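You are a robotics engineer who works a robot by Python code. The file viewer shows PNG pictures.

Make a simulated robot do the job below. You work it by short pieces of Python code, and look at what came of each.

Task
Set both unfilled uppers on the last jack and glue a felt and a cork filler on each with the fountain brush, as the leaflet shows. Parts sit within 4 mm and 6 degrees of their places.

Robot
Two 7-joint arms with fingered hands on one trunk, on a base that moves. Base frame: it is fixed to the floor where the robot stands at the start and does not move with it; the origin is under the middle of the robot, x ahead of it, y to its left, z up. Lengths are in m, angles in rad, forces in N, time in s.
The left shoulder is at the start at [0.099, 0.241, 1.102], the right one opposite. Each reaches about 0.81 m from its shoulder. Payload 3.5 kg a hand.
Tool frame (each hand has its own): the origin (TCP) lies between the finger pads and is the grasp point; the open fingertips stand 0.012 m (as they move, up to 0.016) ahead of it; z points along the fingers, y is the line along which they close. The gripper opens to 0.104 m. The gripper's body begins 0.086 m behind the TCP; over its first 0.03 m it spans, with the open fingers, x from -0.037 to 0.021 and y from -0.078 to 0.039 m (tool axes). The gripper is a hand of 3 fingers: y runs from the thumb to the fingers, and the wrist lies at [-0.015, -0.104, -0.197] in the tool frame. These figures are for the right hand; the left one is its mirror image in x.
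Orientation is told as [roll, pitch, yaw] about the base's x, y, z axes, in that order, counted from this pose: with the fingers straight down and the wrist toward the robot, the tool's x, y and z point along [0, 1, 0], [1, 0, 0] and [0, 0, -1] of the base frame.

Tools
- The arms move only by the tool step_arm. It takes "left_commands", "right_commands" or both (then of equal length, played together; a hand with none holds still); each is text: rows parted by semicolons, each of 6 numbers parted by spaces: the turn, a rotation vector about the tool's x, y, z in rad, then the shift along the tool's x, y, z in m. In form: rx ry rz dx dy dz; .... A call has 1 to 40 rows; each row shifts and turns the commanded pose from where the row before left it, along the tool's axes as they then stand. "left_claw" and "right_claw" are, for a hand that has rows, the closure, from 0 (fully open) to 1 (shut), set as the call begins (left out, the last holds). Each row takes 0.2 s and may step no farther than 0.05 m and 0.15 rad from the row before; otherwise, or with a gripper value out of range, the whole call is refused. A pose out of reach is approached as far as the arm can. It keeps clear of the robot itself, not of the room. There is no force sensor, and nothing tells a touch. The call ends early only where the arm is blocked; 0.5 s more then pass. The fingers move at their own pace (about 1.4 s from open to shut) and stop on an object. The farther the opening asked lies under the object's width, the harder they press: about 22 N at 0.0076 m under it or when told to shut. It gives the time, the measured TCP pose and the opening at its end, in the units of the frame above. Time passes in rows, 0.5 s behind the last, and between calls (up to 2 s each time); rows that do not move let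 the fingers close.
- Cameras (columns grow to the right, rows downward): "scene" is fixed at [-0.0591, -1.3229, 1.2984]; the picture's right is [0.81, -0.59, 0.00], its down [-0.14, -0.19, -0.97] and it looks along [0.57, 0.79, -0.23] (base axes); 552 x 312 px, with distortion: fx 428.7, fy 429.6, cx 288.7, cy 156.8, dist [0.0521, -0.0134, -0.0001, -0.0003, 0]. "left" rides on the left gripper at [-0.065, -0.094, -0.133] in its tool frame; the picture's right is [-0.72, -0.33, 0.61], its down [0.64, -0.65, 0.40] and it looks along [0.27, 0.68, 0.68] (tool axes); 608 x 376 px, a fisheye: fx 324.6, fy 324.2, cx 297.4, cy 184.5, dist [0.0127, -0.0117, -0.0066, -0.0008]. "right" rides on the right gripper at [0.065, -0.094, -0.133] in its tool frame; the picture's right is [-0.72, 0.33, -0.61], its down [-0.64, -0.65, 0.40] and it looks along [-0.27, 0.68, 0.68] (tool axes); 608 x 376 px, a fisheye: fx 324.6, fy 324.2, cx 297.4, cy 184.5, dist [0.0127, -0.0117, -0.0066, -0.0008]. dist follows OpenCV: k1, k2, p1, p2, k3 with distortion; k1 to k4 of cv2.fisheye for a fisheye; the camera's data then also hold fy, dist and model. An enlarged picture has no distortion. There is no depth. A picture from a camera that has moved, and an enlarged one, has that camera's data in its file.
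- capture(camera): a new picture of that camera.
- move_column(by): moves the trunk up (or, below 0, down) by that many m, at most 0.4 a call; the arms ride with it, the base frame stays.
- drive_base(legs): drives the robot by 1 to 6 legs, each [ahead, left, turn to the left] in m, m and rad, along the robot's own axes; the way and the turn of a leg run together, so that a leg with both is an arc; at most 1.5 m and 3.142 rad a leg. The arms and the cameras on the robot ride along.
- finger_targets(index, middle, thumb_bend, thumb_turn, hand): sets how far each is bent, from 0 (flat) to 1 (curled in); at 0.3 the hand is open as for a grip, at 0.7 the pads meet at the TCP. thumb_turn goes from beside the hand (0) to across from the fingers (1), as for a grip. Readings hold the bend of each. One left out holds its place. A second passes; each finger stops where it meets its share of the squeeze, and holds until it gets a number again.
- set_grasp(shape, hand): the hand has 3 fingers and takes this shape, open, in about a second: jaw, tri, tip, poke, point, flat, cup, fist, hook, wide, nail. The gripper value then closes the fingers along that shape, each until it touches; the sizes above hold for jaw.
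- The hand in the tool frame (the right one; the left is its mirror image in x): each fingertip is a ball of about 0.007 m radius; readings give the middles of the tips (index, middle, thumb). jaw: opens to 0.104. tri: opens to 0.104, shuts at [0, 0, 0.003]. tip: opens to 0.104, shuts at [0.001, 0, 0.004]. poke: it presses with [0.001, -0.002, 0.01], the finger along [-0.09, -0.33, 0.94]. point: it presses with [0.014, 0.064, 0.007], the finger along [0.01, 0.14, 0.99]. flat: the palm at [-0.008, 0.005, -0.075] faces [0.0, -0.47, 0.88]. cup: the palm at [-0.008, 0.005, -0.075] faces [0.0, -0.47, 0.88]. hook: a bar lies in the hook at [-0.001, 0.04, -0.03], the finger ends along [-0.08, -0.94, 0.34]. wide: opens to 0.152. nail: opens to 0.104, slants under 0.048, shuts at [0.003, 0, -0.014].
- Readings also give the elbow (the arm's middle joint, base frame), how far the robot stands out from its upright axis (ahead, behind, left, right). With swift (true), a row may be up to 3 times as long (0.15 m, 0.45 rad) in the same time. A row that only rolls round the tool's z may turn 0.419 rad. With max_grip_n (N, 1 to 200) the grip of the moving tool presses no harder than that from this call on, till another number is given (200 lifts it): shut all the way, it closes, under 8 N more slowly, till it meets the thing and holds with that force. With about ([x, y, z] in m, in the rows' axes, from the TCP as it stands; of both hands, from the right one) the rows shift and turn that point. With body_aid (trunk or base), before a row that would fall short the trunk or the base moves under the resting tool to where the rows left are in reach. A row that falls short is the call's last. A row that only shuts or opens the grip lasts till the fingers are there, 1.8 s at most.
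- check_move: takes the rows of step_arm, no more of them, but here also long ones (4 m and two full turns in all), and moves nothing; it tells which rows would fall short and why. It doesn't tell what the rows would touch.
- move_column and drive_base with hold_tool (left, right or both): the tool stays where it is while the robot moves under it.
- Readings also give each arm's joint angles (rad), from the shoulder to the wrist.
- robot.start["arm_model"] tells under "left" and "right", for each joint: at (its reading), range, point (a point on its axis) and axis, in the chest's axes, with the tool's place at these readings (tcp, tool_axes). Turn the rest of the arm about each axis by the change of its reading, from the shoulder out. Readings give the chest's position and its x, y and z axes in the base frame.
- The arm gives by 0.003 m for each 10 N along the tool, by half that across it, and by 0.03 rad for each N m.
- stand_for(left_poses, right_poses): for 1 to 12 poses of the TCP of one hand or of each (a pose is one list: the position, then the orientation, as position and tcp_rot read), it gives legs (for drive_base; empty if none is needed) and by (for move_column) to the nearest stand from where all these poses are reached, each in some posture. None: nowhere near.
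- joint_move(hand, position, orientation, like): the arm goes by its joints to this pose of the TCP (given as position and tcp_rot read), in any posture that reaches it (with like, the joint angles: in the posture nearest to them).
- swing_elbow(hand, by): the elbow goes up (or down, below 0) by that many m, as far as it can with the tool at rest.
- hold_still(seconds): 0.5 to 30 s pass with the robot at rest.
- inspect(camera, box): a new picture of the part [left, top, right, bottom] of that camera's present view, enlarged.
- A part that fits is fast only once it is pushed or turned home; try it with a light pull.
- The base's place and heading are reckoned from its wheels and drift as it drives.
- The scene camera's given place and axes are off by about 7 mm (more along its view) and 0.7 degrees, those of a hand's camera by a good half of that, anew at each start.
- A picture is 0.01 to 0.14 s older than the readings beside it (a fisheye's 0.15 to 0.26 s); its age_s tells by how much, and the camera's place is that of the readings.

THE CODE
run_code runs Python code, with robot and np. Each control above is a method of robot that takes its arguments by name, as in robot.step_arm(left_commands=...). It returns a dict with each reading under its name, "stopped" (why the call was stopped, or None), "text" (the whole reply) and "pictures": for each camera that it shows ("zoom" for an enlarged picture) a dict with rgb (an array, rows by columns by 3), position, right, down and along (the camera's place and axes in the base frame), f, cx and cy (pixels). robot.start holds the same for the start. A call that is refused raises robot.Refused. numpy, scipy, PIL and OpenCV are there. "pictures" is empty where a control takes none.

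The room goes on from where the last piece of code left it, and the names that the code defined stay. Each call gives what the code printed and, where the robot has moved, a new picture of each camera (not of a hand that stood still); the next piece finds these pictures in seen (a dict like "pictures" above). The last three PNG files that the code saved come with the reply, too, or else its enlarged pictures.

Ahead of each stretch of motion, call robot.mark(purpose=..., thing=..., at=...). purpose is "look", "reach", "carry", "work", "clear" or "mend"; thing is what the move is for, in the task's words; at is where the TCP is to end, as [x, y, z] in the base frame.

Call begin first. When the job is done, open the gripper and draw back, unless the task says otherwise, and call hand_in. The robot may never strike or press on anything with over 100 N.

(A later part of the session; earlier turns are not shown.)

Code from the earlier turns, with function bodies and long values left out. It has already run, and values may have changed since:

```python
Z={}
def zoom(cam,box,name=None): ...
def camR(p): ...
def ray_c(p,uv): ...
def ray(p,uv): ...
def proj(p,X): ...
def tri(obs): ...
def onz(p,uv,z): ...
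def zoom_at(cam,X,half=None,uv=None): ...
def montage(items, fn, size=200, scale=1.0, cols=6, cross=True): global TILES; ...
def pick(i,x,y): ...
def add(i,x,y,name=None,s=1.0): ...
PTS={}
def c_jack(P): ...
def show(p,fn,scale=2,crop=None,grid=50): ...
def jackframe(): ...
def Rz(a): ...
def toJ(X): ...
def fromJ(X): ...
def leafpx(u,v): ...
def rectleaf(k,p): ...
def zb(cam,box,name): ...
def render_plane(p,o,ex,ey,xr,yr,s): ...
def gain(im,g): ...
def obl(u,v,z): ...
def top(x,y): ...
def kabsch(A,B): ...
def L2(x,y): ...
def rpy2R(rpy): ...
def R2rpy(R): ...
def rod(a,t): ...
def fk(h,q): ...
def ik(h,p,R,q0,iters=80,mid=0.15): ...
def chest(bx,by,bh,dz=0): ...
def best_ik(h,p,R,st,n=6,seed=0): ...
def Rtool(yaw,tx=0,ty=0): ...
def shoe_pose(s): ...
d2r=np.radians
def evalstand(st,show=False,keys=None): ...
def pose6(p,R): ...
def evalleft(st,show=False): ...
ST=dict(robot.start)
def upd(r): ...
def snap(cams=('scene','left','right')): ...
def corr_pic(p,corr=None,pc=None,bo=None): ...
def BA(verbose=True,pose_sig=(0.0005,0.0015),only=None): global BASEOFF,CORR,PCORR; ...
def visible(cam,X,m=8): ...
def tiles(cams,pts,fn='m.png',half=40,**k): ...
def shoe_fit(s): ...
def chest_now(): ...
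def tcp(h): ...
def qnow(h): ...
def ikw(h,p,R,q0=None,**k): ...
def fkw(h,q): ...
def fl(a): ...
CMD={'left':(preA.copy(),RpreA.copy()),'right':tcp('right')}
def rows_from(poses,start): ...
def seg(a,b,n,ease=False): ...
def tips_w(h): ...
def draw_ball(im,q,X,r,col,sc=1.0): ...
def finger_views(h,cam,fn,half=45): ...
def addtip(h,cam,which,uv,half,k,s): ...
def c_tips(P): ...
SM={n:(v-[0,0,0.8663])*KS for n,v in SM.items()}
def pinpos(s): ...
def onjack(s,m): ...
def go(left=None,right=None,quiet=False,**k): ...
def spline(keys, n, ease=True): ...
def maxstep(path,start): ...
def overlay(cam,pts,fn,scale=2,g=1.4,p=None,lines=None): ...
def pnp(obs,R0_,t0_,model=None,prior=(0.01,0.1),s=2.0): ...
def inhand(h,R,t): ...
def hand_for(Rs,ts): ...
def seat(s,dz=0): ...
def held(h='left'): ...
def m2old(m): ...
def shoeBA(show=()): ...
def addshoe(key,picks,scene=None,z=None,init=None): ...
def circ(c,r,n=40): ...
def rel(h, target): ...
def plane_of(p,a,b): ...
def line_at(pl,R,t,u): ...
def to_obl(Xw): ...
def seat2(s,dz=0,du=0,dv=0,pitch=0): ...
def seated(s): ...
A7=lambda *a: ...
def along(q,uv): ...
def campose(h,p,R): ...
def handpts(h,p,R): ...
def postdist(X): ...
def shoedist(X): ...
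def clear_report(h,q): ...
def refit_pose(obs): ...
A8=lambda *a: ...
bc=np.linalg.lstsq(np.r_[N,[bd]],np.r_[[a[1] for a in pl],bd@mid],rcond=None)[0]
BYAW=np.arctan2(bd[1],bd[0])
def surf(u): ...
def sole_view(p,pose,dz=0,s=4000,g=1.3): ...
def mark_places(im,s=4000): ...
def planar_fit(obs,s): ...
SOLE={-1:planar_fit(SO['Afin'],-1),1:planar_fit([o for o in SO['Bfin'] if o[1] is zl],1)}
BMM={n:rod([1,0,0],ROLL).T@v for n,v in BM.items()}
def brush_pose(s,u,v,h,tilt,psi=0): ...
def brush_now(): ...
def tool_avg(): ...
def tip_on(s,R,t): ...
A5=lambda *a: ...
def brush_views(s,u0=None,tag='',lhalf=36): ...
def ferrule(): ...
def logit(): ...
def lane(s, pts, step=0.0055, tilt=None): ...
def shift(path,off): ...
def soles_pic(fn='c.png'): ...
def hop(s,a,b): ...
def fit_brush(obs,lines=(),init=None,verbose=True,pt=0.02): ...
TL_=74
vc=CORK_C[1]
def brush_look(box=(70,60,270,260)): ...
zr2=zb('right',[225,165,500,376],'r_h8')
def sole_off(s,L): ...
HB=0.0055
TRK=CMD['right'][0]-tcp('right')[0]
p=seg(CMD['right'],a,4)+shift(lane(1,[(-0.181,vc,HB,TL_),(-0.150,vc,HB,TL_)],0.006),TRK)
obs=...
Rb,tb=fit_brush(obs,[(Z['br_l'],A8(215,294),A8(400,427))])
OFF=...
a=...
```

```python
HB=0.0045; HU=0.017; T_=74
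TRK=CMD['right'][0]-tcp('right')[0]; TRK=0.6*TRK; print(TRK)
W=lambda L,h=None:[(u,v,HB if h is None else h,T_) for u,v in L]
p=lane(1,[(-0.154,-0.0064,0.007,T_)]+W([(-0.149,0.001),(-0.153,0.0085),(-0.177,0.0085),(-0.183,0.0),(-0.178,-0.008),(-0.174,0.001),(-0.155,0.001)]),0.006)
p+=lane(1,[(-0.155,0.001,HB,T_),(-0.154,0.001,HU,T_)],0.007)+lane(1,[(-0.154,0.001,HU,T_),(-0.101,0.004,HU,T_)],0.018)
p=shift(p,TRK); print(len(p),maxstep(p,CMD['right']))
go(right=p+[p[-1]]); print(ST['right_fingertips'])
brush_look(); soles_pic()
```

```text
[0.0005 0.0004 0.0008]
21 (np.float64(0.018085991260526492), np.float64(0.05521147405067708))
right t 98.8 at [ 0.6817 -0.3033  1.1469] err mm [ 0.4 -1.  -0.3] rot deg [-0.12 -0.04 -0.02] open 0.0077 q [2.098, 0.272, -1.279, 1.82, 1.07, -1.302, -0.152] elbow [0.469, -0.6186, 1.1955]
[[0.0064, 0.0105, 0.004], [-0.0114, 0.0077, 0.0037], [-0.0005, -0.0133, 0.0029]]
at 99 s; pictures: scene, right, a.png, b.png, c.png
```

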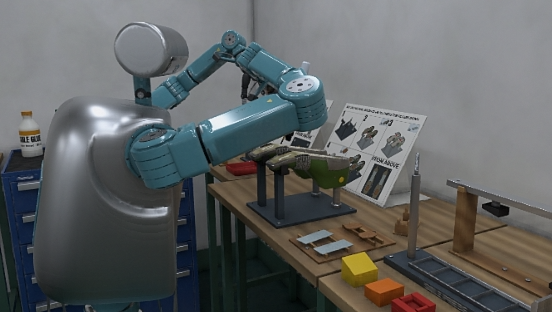

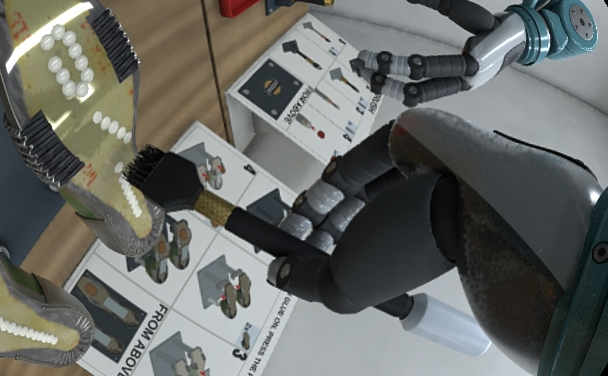

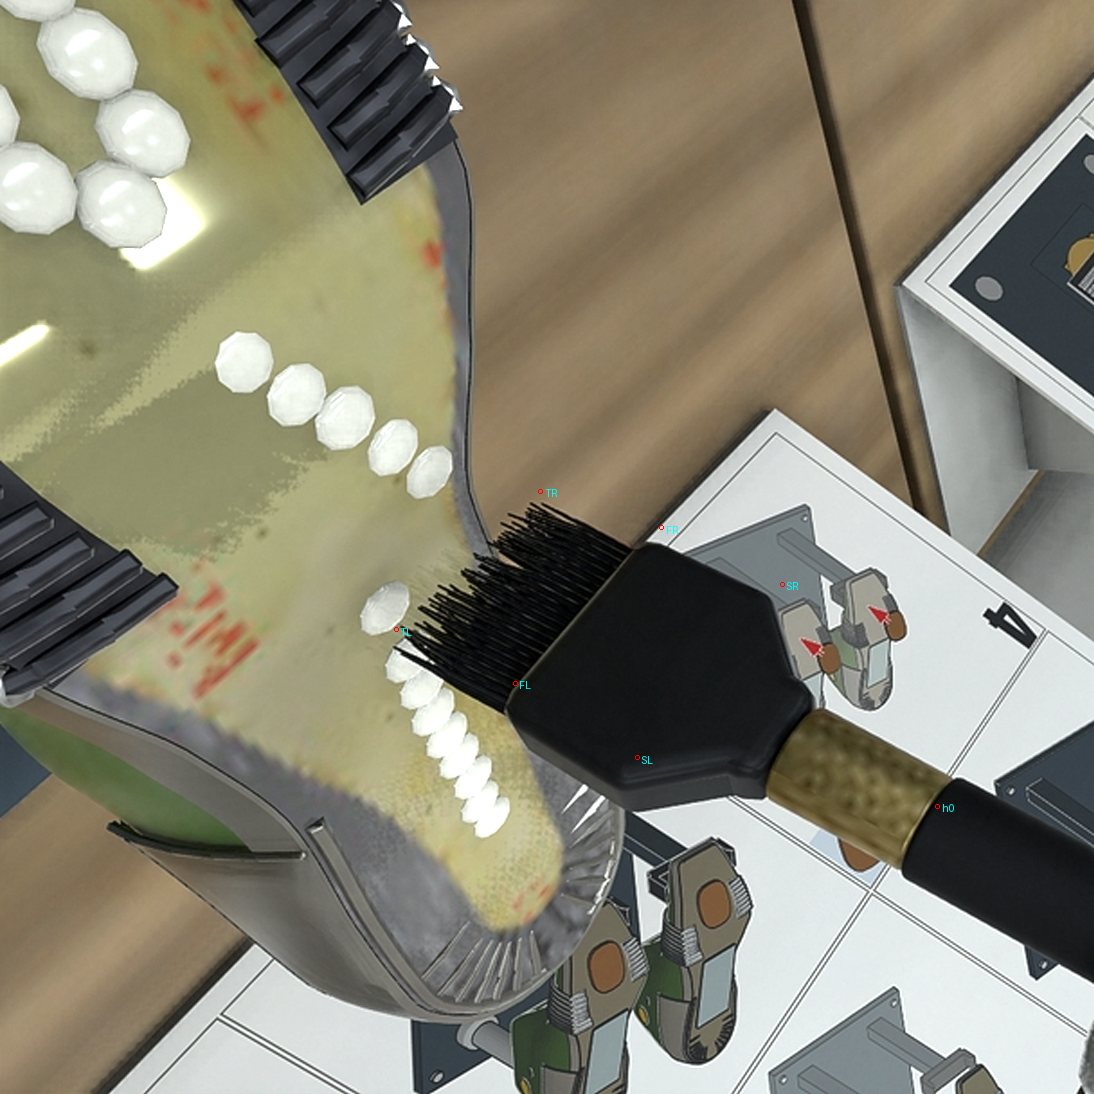

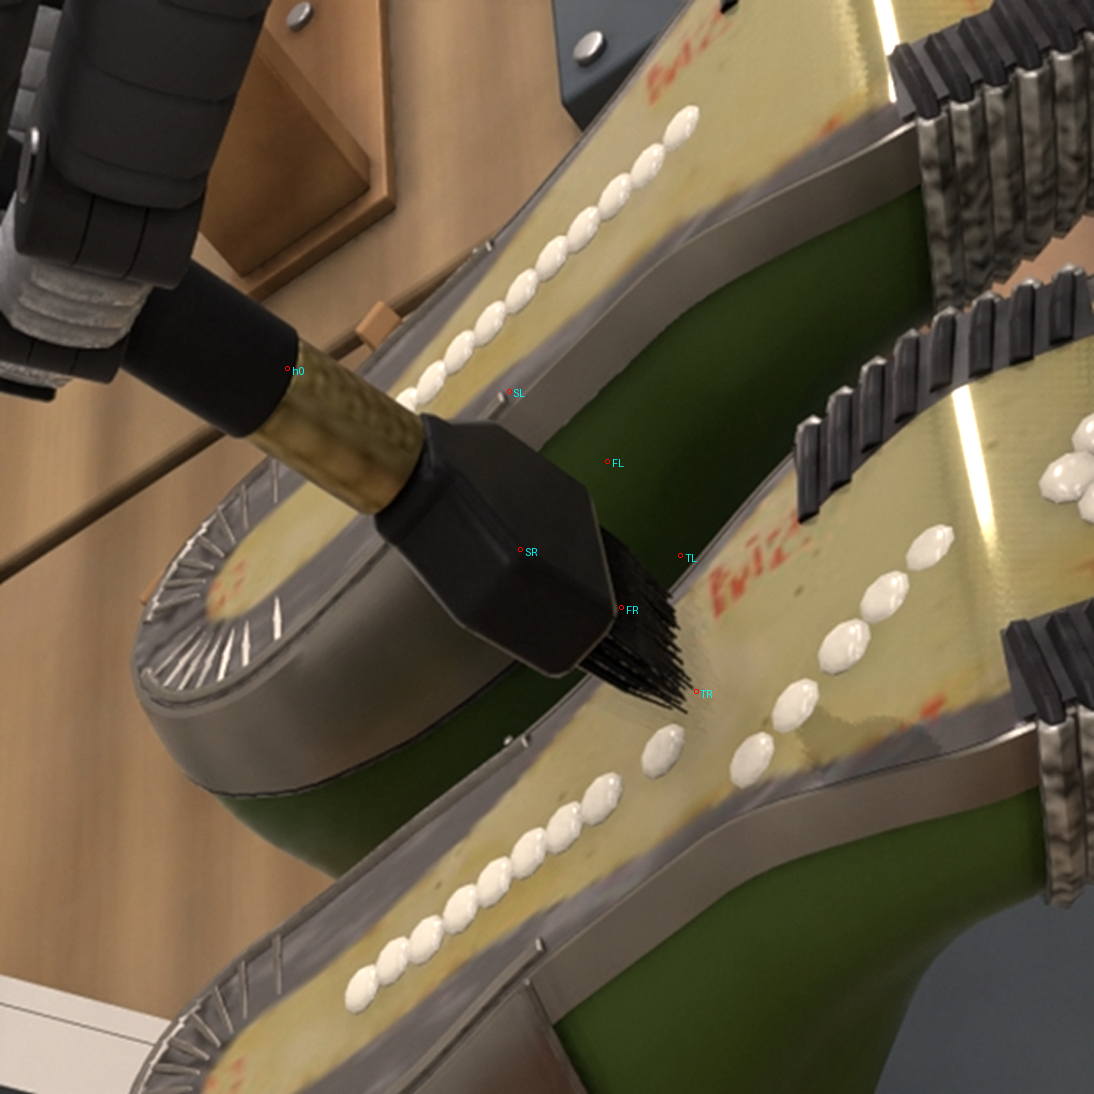

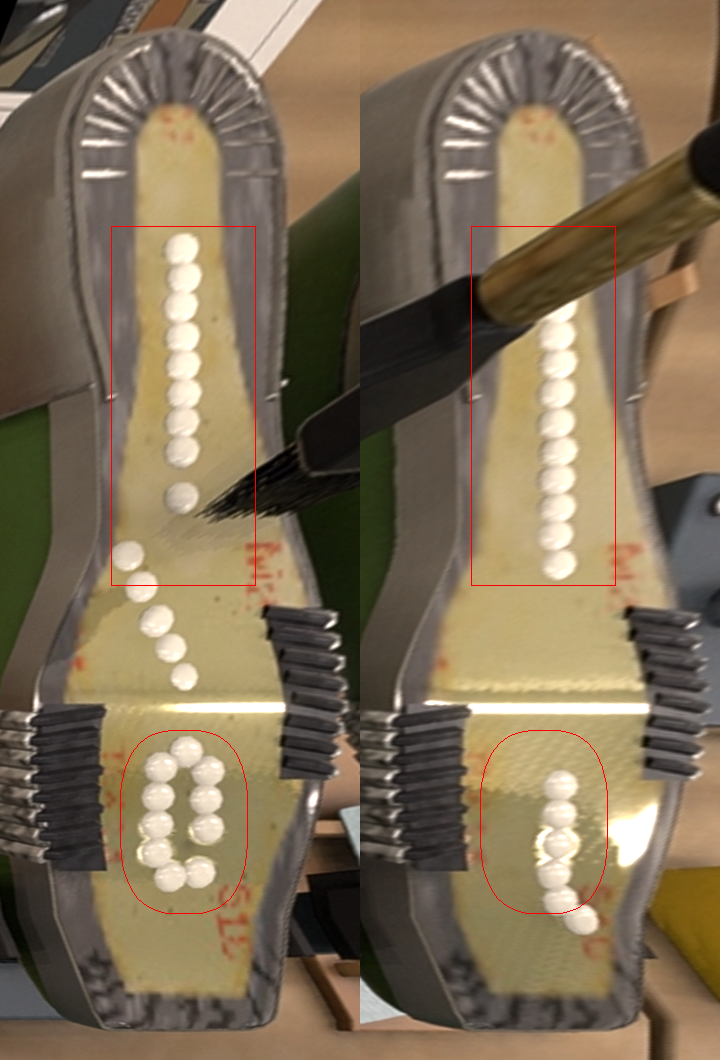

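```python
DU,DV=-0.0015,0.002
W=lambda L,h=None:[(u+DU,v+DV,HB if h is None else h,T_) for u,v in L]
p=lane(1,[(-0.101,0.004,HU,T_)]+W([(-0.100,0.004)]),0.007)
p+=lane(1,W([(-0.100,0.004),(-0.093,-0.001),(-0.101,-0.004),(-0.101,-0.0115),(-0.0225,-0.0105),(-0.0225,0.0095),(-0.092,0.0095)]),0.007)
p+=lane(1,W([(-0.092,0.0095)])+W([(-0.092,0.0095)],HU+0.003),0.008)
p=shift(p,TRK); print(len(p),maxstep(p,CMD['right']))
go(right=p)
aR=shift([brush_pose(-1,-0.100+DU,0.008+DV,HU,d2r(T_))],TRK)[0]
mid=((CMD['right'][0]+aR[0])/2+[0,0,0.008],aR[1])
p2=spline([CMD['right'],mid,aR],7)
robot.mark(purpose='work',thing='glue for the felt and cork fillers on the right upper',at=fl(brush_pose(-1,-0.16,0,0,d2r(T_))[0]))
go(right=p2+[p2[-1]]); print(ST['right_fingertips'])
brush_look(); soles_pic()
```

```text
32 (np.float64(0.007750000000000146), np.float64(0.0))
right t 105.5 at [ 0.6894 -0.296   1.1489] err mm [-0.4 -0.1  0.4] rot deg [-0.29  0.   -0.08] open 0.0074 q [2.075, 0.243, -1.278, 1.775, 1.051, -1.295, -0.173] elbow [0.4697, -0.6061, 1.1965]
right t 107.3 at [ 0.6649 -0.4132  1.1468] err mm [-1.  -0.6 -0.6] rot deg [-0.06 -0.24 -0.16] open 0.0074 q [2.047, 0.635, -1.218, 2.035, 1.199, -1.244, -0.297] elbow [0.4204, -0.7149, 1.1794]
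[[0.0064, 0.0105, 0.004], [-0.0113, 0.0094, 0.005], [-0.0005, -0.0133, 0.0029]]
at 107 s; pictures: scene, right, a.png, b.png, c.png
```

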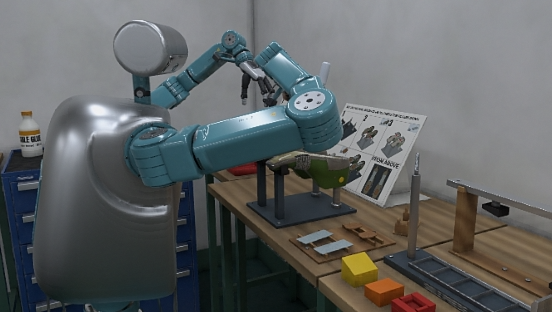

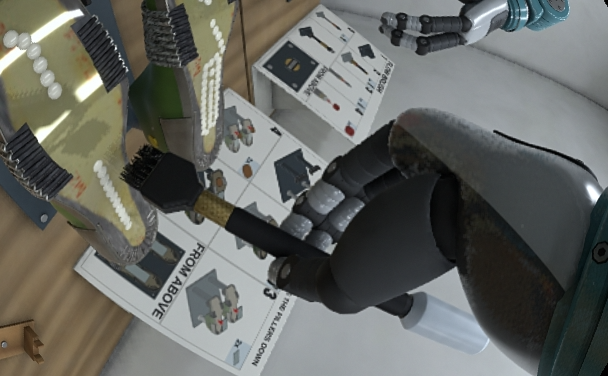

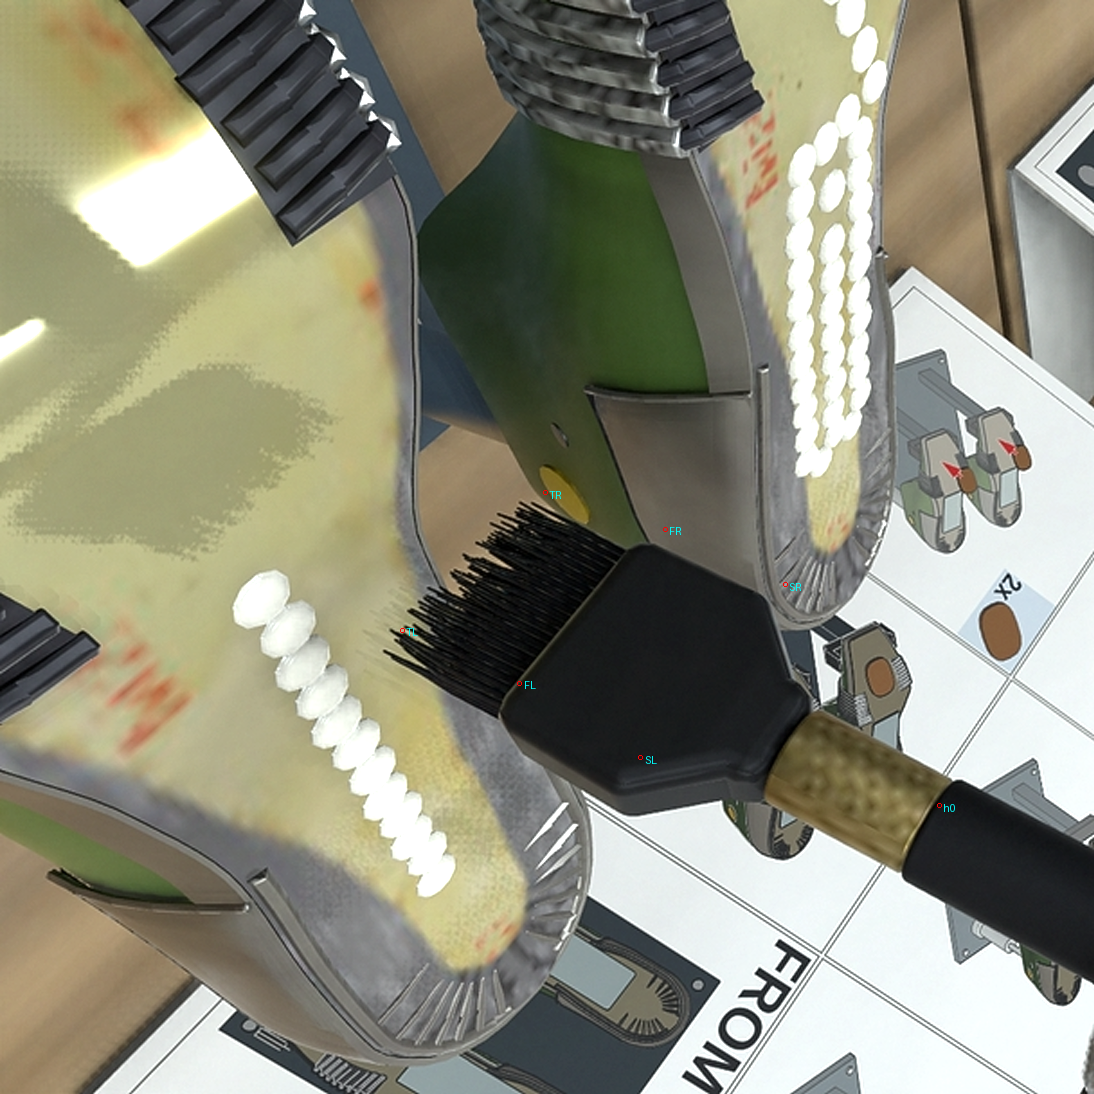

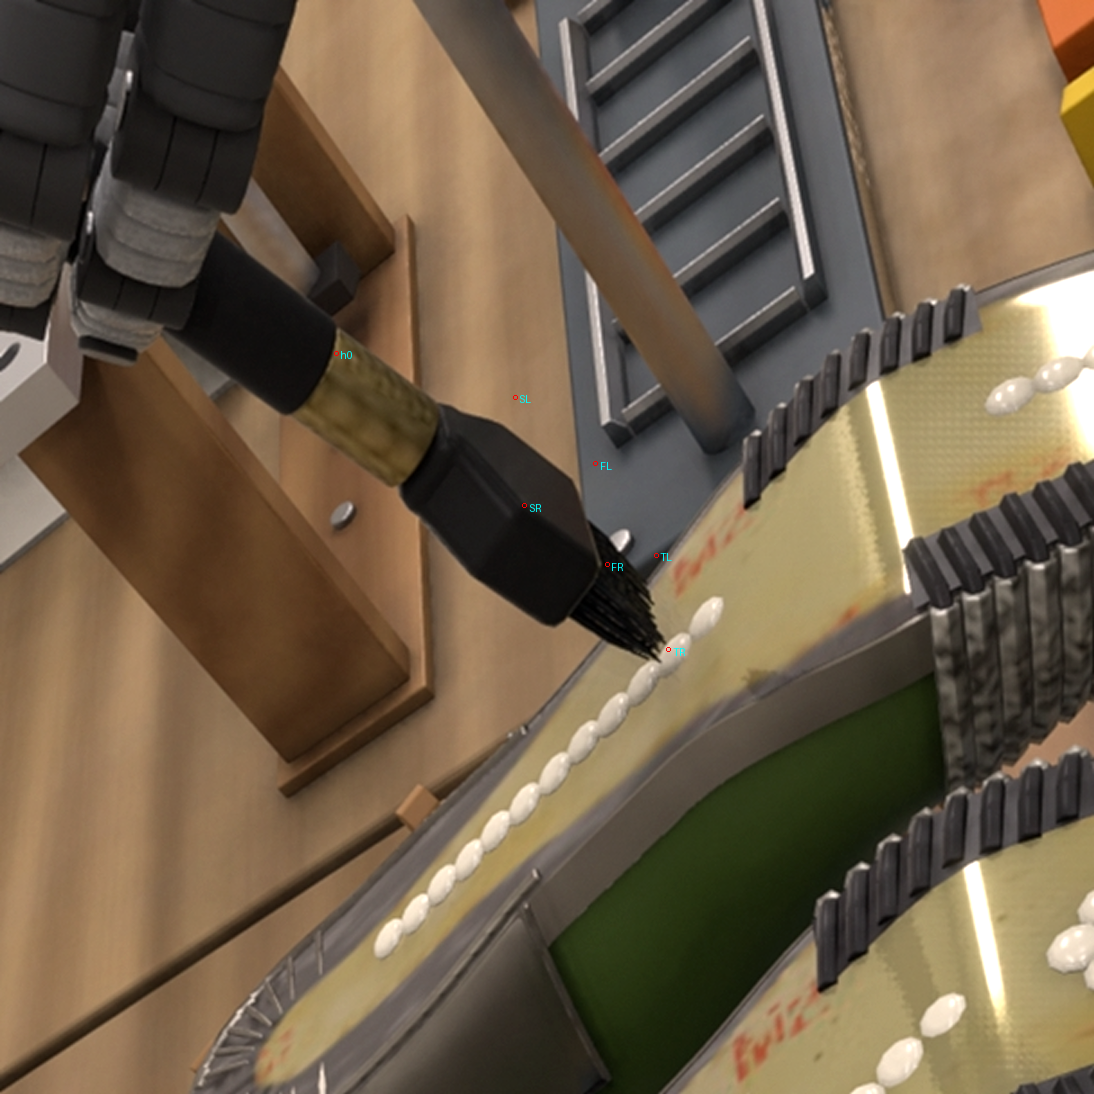

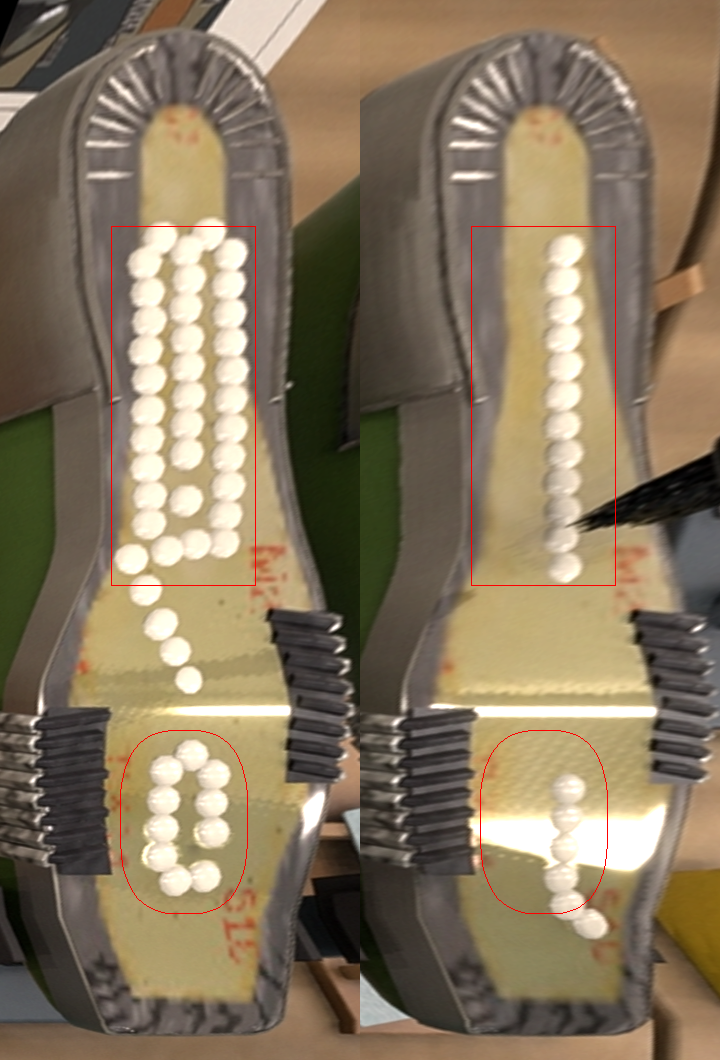

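```python
DU,DV=-0.0045,0.002
p=lane(-1,[(-0.1015,0.010,HU,T_)]+W([(-0.100,0.0068)]),0.007)
p+=lane(-1,W([(-0.100,0.0068),(-0.023,0.0068),(-0.023,-0.0128),(-0.100,-0.0128)]),0.007)
p+=lane(-1,W([(-0.100,-0.0128)])+W([(-0.100,-0.0128)],HU),0.007)
p=shift(p,TRK); print(len(p),maxstep(p,CMD['right']))
go(right=p)
p=lane(-1,W([(-0.100,-0.0128),(-0.153,-0.0105)],HU),0.018)+lane(-1,W([(-0.153,-0.0105)],HU)+W([(-0.153,-0.0105)]),0.007)
p+=lane(-1,W([(-0.153,-0.0105),(-0.1485,-0.002),(-0.153,0.006),(-0.180,0.0055)]),0.006)
p+=lane(-1,W([(-0.180,0.0055)])+W([(-0.180,0.0055)],0.030),0.009)
p=shift(p,TRK); print(len(p),maxstep(p,CMD['right']))
go(right=p+[p[-1]]); print(ST['right_fingertips'])
brush_look(); soles_pic()
```

```text
29 (np.float64(0.007131346781624667), np.float64(1.1449174941446924e-16))
right t 113.5 at [ 0.6605 -0.433   1.1462] err mm [ 0.1 -0.1 -1.9] rot deg [-0.07 -0.06 -0.23] open 0.0074 q [2.054, 0.703, -1.211, 2.063, 1.239, -1.23, -0.33] elbow [0.4037, -0.7293, 1.172]
16 (np.float64(0.01799418419995491), np.float64(0.0))
right t 117.1 at [ 0.5833 -0.4052  1.1577] err mm [ 0.  -0.4 -0.1] rot deg [-0.14 -0.1  -0.34] open 0.0083 q [2.142, 0.668, -1.133, 2.272, 1.293, -1.391, -0.093] elbow [0.4063, -0.7211, 1.2005]
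[[0.0052, 0.0117, 0.0044], [-0.0112, 0.009, 0.0036], [-0.0005, -0.013, 0.0022]]
at 117 s; pictures: scene, right, a.png, b.png, c.png
```

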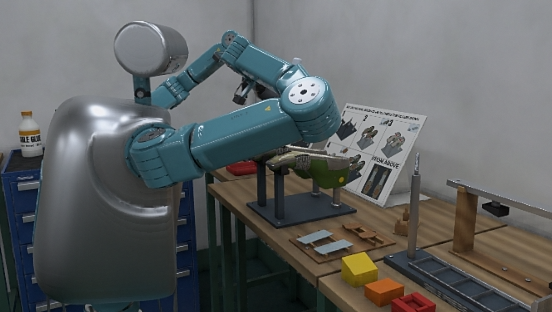

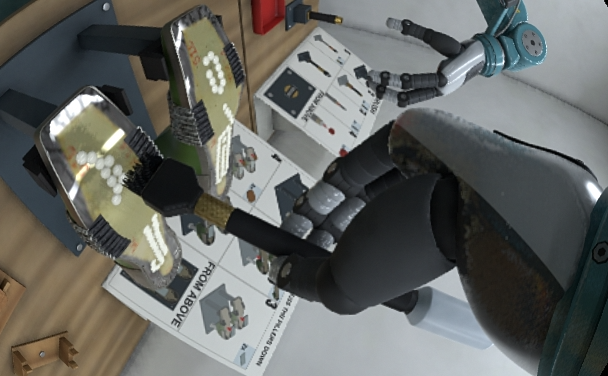

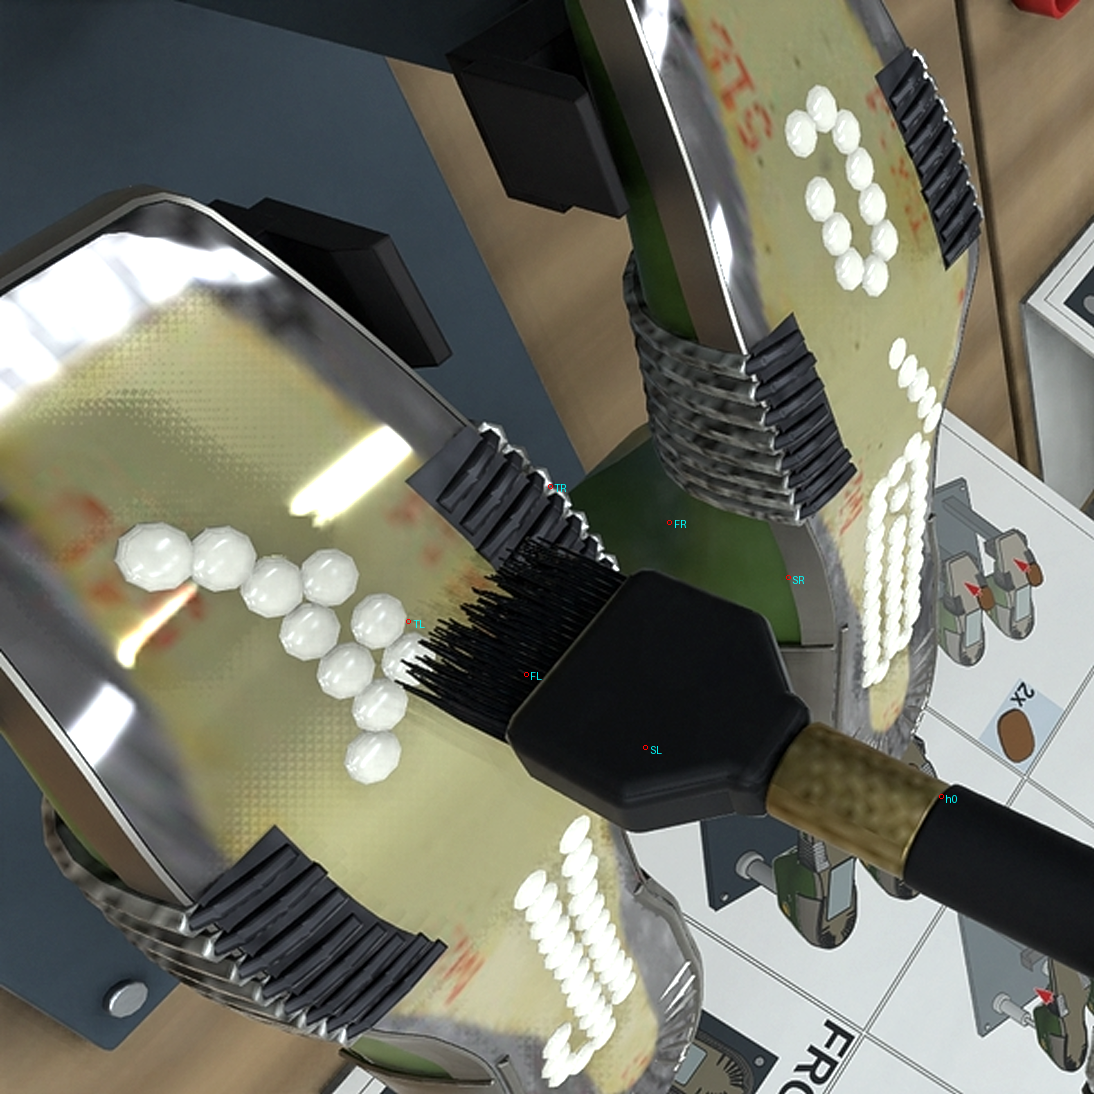

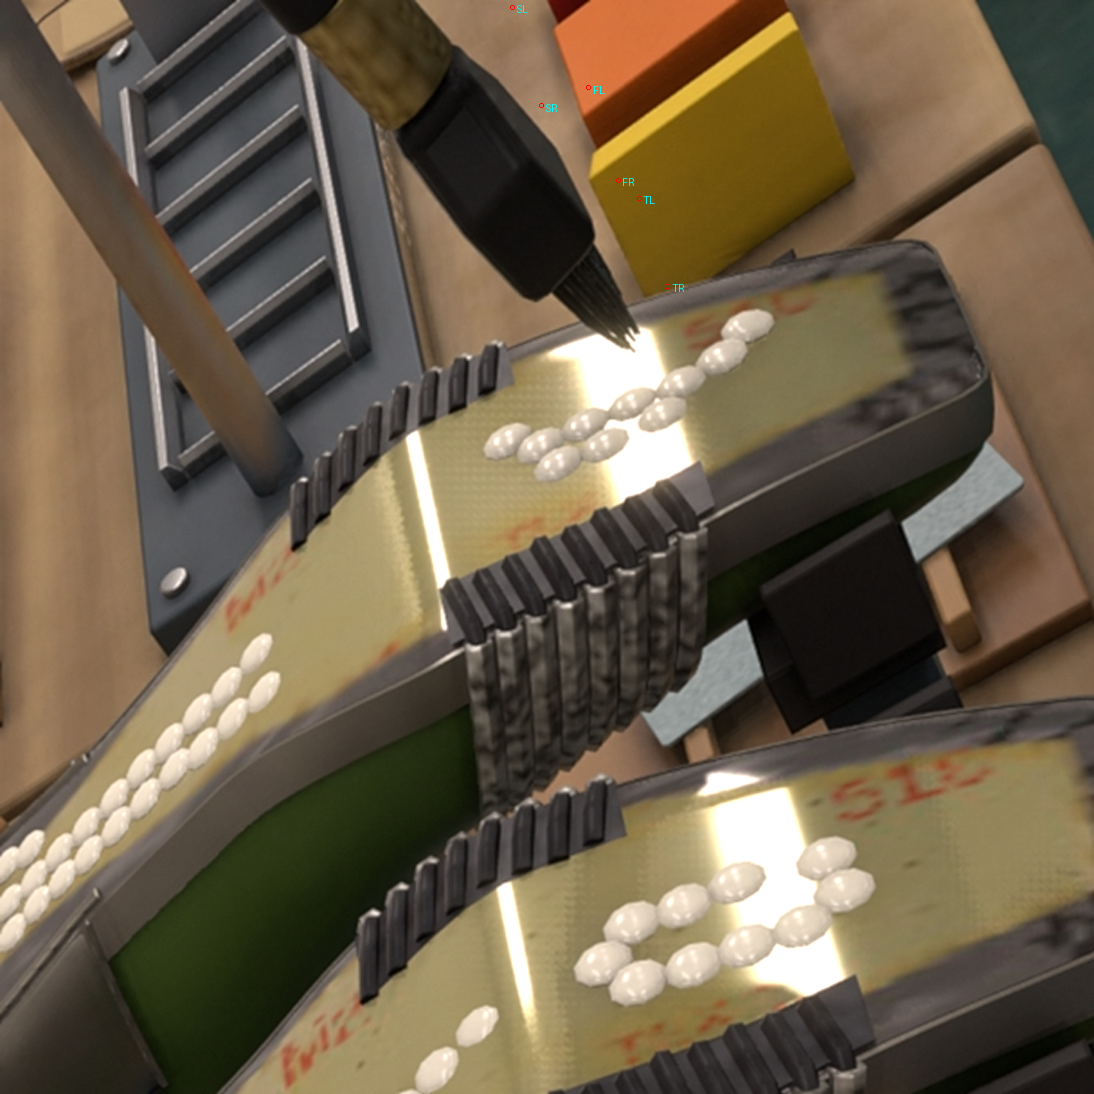

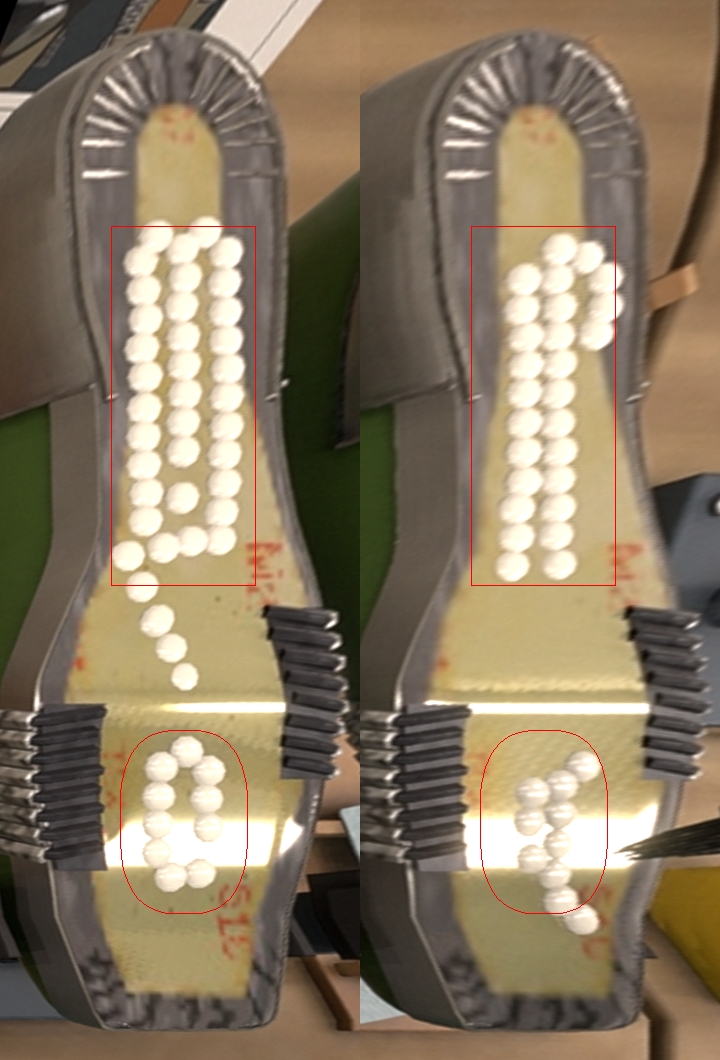

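```python
zr2=zb('right',[225,165,500,376],'r_h9'); show(gain(zr2['rgb'],1.2),'a.png',scale=1.8)
obs=[(n,Z['br_r'],A8(*xy),s) for n,xy,s in [('FL',(516,716),5e-4),('FR',(643,572),5e-4),('SL',(620,791),5e-4),('SR',(762,617),5e-4),('TL',(399,680),1e-3),('TR',(525,540),1.5e-3),('h0',(929,830),7e-4)]]
obs+=[('FR',Z['br_l'],A8(592,240),1e-3),('SR',Z['br_l'],A8(518,165),1e-3),('TR',Z['br_l'],A8(635,345),1.5e-3),('h0',Z['br_l'],A8(322,10),2e-3)]
Rb,tb=fit_brush(obs)
OFF=sole_off(-1,[('sRf',(276,826),(513,384)),('sLf',(406,481),(700,461)),('sRb',(446,945),(298,548))])
tip_on(-1,Rb,tb-OFF)
BH_R,BH_t=inhand('right',Rb,tb-OFF)
def hand_for_brush(Rb,tb):
    Rt=Rb@BH_R.T; return tb-Rt@BH_t,Rt
def brushR(head,tilt,roll=0): return Rz(d2r(head))@rod([0,1,0],d2r(tilt))@rod([1,0,0],d2r(roll))
cradle_c=np.mean([PTS[k] for k in PTS if k.startswith('fork')],0); cradle_c[2]=bc[2]; print(cradle_c,bc)
HD=np.degrees(BYAW); a=CMD['right']
keys=[a,hand_for_brush(brushR(150,52,-2),np.array([0.635,-0.46,1.185])),hand_for_brush(brushR(105,25,-5),np.array([0.69,-0.53,1.16])),hand_for_brush(brushR(50,5,-8),np.array([0.75,-0.60,1.07])),hand_for_brush(brushR(HD,0,-8),cradle_c+[0,0,0.045])]
pathD=spline(keys,32); print(maxstep(pathD,a))
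print(robot.check_move(right_commands=rows_from(pathD+[hand_for_brush(brushR(HD,0,-8),cradle_c)],a))['text'])
q=qnow('right')
for p,R in pathD[1::2]:
    q,err,mg,P=ikw('right',p,R,q,iters=30,mid=0.02); B=p+(BH_t+np.outer([0.116,0.06,-0.06,-0.12],BH_R[:,0]))@R.T
    print(q.round(2),clear_report('right',q),'tip',B[0].round(3),'post %.3f shoes %.3f'%(postdist(B).min()-0.013,shoedist(B).min()))
```

```text
in hand t [-11.7   0.5  -0.9] axis [ 0.925 -0.002  0.38 ] row [-0.062 -0.987  0.146] tip tool [95.2  0.2 43. ] max res 2.6
 pad at 17.6 from axis [ 0.6 11.3 -1.4] 11.4
 pad at 2.1 from axis [-1.5  8.6  3.6] 9.4
 pad at 11.5 from axis [  0.5 -13.4  -1.3] 13.5
sole offset mm [[1.9, -0.6, 0.9], [1.5, -0.0, 0.2], [1.0, -0.6, 1.3]]
tip u,v,h mm [[-176.7, -7.9, 24.4], [-176.9, 4.7, 24.1], [-177.0, 17.3, 23.7]] axis [-0.251 -0.031 -0.968]
[ 0.7882 -0.6451  0.8872] [ 0.7875 -0.6436  0.8872]
(np.float64(0.02058777564310479), np.float64(0.13674870520311994))
every row is in reach
right fingertips at the last pose, as now bent (base frame): [[0.806, -0.647, 0.887], [0.792, -0.652, 0.881], [0.791, -0.628, 0.886]]
[ 2.16  0.66 -1.14  2.19  1.35 -1.42 -0.08] tcp [ 0.591 -0.414  1.164] elbow [ 0.41 -0.72  1.2 ] post 0.200 shoes 0.107 tip [ 0.56  -0.409  1.062] post 0.347 shoes 0.023
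[ 2.19  0.64 -1.15  2.07  1.42 -1.46 -0.07] tcp [ 0.602 -0.427  1.17 ] elbow [ 0.41 -0.72  1.21] post 0.203 shoes 0.113 tip [ 0.562 -0.415  1.073] post 0.337 shoes 0.033
[ 2.22  0.62 -1.17  1.92  1.49 -1.51 -0.05] tcp [ 0.615 -0.442  1.176] elbow [ 0.41 -0.71  1.22] post 0.206 shoes 0.119 tip [ 0.567 -0.421  1.085] post 0.325 shoes 0.045
[ 2.24  0.59 -1.21  1.76  1.54 -1.56 -0.01] tcp [ 0.63  -0.459  1.179] elbow [ 0.41 -0.7   1.22] post 0.208 shoes 0.121 tip [ 0.575 -0.425  1.095] post 0.301 shoes 0.055
[ 2.25  0.57 -1.25  1.62  1.57 -1.6   0.07] tcp [ 0.646 -0.476  1.176] elbow [ 0.41 -0.7   1.23] post 0.208 shoes 0.119 tip [ 0.589 -0.425  1.102] post 0.273 shoes 0.063
[ 2.24  0.56 -1.29  1.5   1.58 -1.61  0.2 ] tcp [ 0.662 -0.493  1.171] elbow [ 0.42 -0.7   1.23] post 0.207 shoes 0.114 tip [ 0.612 -0.425  1.107] post 0.236 shoes 0.068
[ 2.23  0.58 -1.32  1.43  1.56 -1.61  0.37] tcp [ 0.678 -0.511  1.163] elbow [ 0.42 -0.7   1.22] post 0.203 shoes 0.108 tip [ 0.644 -0.426  1.11 ] post 0.194 shoes 0.071
[ 2.22  0.6  -1.35  1.39  1.52 -1.58  0.58] tcp [ 0.695 -0.529  1.153] elbow [ 0.41 -0.7   1.22] post 0.195 shoes 0.106 tip [ 0.683 -0.433  1.111] post 0.154 shoes 0.071
[ 2.19  0.64 -1.39  1.41  1.46 -1.54  0.82] tcp [ 0.713 -0.547  1.137] elbow [ 0.41 -0.71  1.21] post 0.186 shoes 0.109 tip [ 0.725 -0.446  1.105] post 0.117 shoes 0.066
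[ 2.16  0.67 -1.42  1.45  1.37 -1.5   1.07] tcp [ 0.729 -0.564  1.116] elbow [ 0.41 -0.72  1.19] post 0.171 shoes 0.100 tip [ 0.766 -0.467  1.093] post 0.087 shoes 0.054
[ 2.12  0.7  -1.46  1.48  1.27 -1.48  1.3 ] tcp [ 0.745 -0.58   1.091] elbow [ 0.41 -0.73  1.18] post 0.155 shoes 0.086 tip [ 0.802 -0.492  1.076] post 0.071 shoes 0.052
[ 2.07  0.7  -1.49  1.49  1.18 -1.46  1.48] tcp [ 0.759 -0.595  1.065] elbow [ 0.41 -0.73  1.17] post 0.140 shoes 0.079 tip [ 0.83  -0.517  1.054] post 0.066 shoes 0.076
[ 2.01  0.71 -1.52  1.49  1.1  -1.43  1.62] tcp [ 0.772 -0.61   1.031] elbow [ 0.41 -0.73  1.15] post 0.120 shoes 0.082 tip [ 0.852 -0.541  1.023] post 0.064 shoes 0.106
[ 1.94  0.7  -1.55  1.47  1.02 -1.4   1.74] tcp [ 0.782 -0.622  0.993] elbow [ 0.42 -0.73  1.14] post 0.101 shoes 0.089 tip [ 0.869 -0.561  0.988] post 0.062 shoes 0.129
[ 1.87  0.69 -1.56  1.44  0.95 -1.37  1.83] tcp [ 0.791 -0.632  0.96 ] elbow [ 0.42 -0.73  1.12] post 0.089 shoes 0.075 tip [ 0.882 -0.578  0.956] post 0.062 shoes 0.146
[ 1.82  0.68 -1.56  1.41  0.9  -1.35  1.89] tcp [ 0.797 -0.64   0.935] elbow [ 0.43 -0.73  1.11] post 0.083 shoes 0.064 tip [ 0.891 -0.591  0.932] post 0.062 shoes 0.158
at 117 s; pictures: scene, a.png
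```

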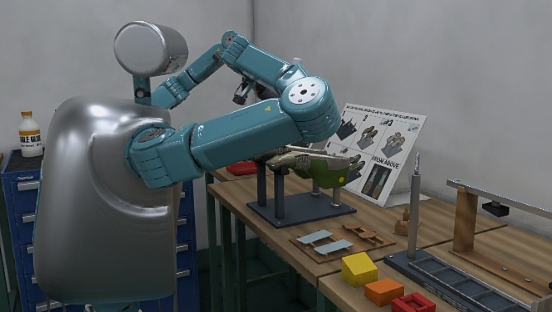

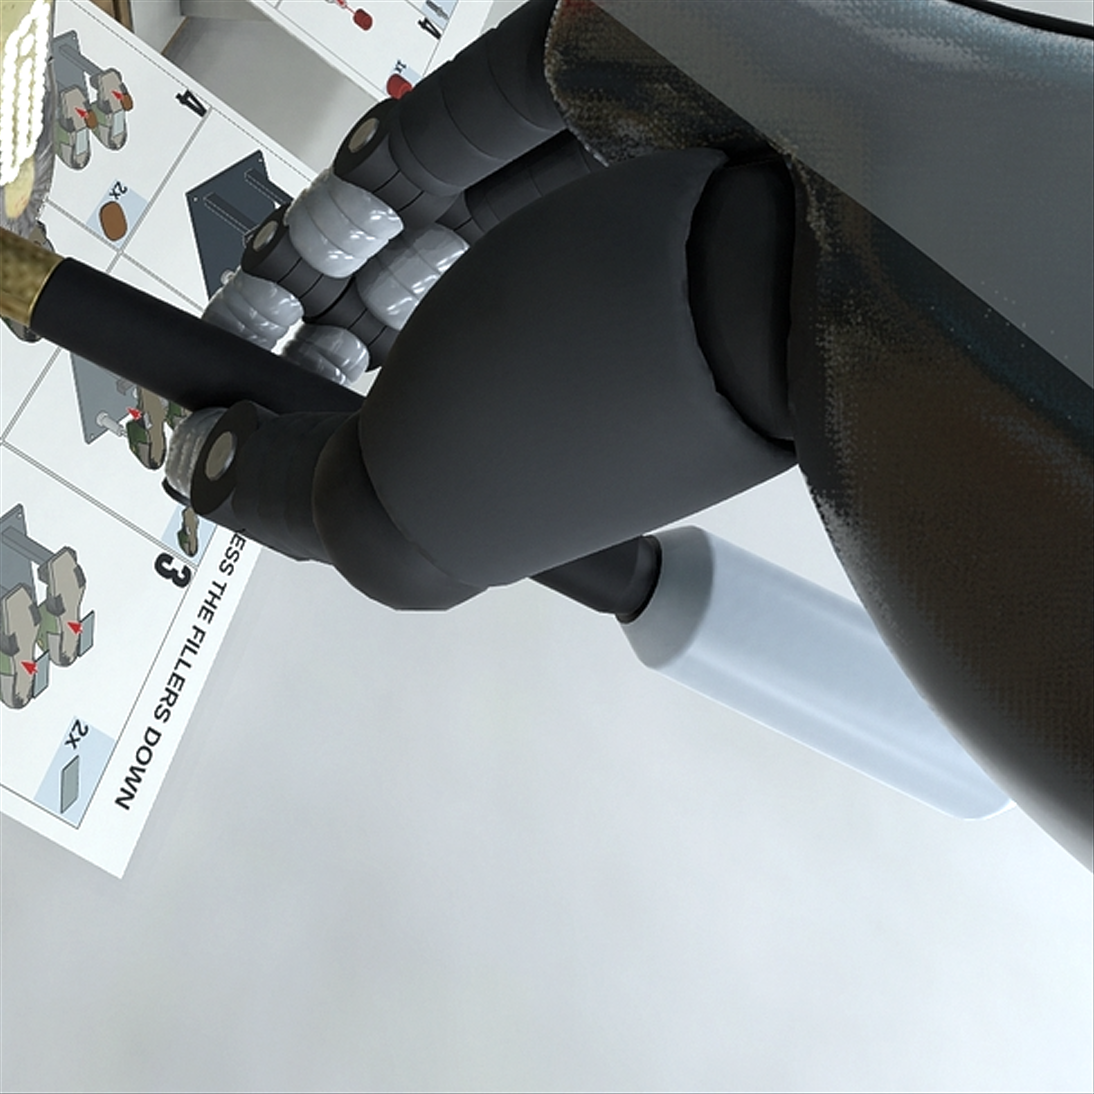

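```python
keys[-1]=hand_for_brush(brushR(HD,0,-8),cradle_c+[0,0,0.05])
pathD=spline(keys,32)
robot.mark(purpose='carry',thing='fountain brush back to its cradle',at=fl(hand_for_brush(brushR(HD,0,-8),cradle_c)[0]))
go(right=pathD+[pathD[-1]]*2); print(ST['right_fingertips'])
snap()
Rb,tb=brush_now()
z=zb('right',[70,70,330,330],'br_r'); overlay('right',{n:tb+Rb@BMM[n] for n in BMM}|{n:PTS[n] for n in ['forkFL','forkFR','forkBL','forkBR','br_scr']},'a.png',scale=1.8,p=z,g=1.5)
z=zb('right',[280,200,520,376],'br_r2'); overlay('right',{n:tb+Rb@BMM[n] for n in BMM},'b.png',scale=1.5,p=z,g=1.3)
z=zb('scene',[370,165,450,245],'br_s'); overlay('scene',{n:tb+Rb@BMM[n] for n in BMM},'c.png',scale=2.2,p=z,g=1.4)
```

```text
right t 124.0 at [ 0.7967 -0.6387  0.9386] err mm [-0.1  1.2 -1. ] rot deg [ 0.02  0.17 -0.11] open 0.0077 q [1.766, 0.675, -1.466, 1.412, 0.855, -1.403, 1.857] elbow [0.4272, -0.7263, 1.0953]
[[0.0062, 0.0097, 0.0035], [-0.0106, 0.0091, 0.0047], [-0.0009, -0.0143, 0.003]]
at 124 s; pictures: scene, right, a.png, b.png, c.png
```

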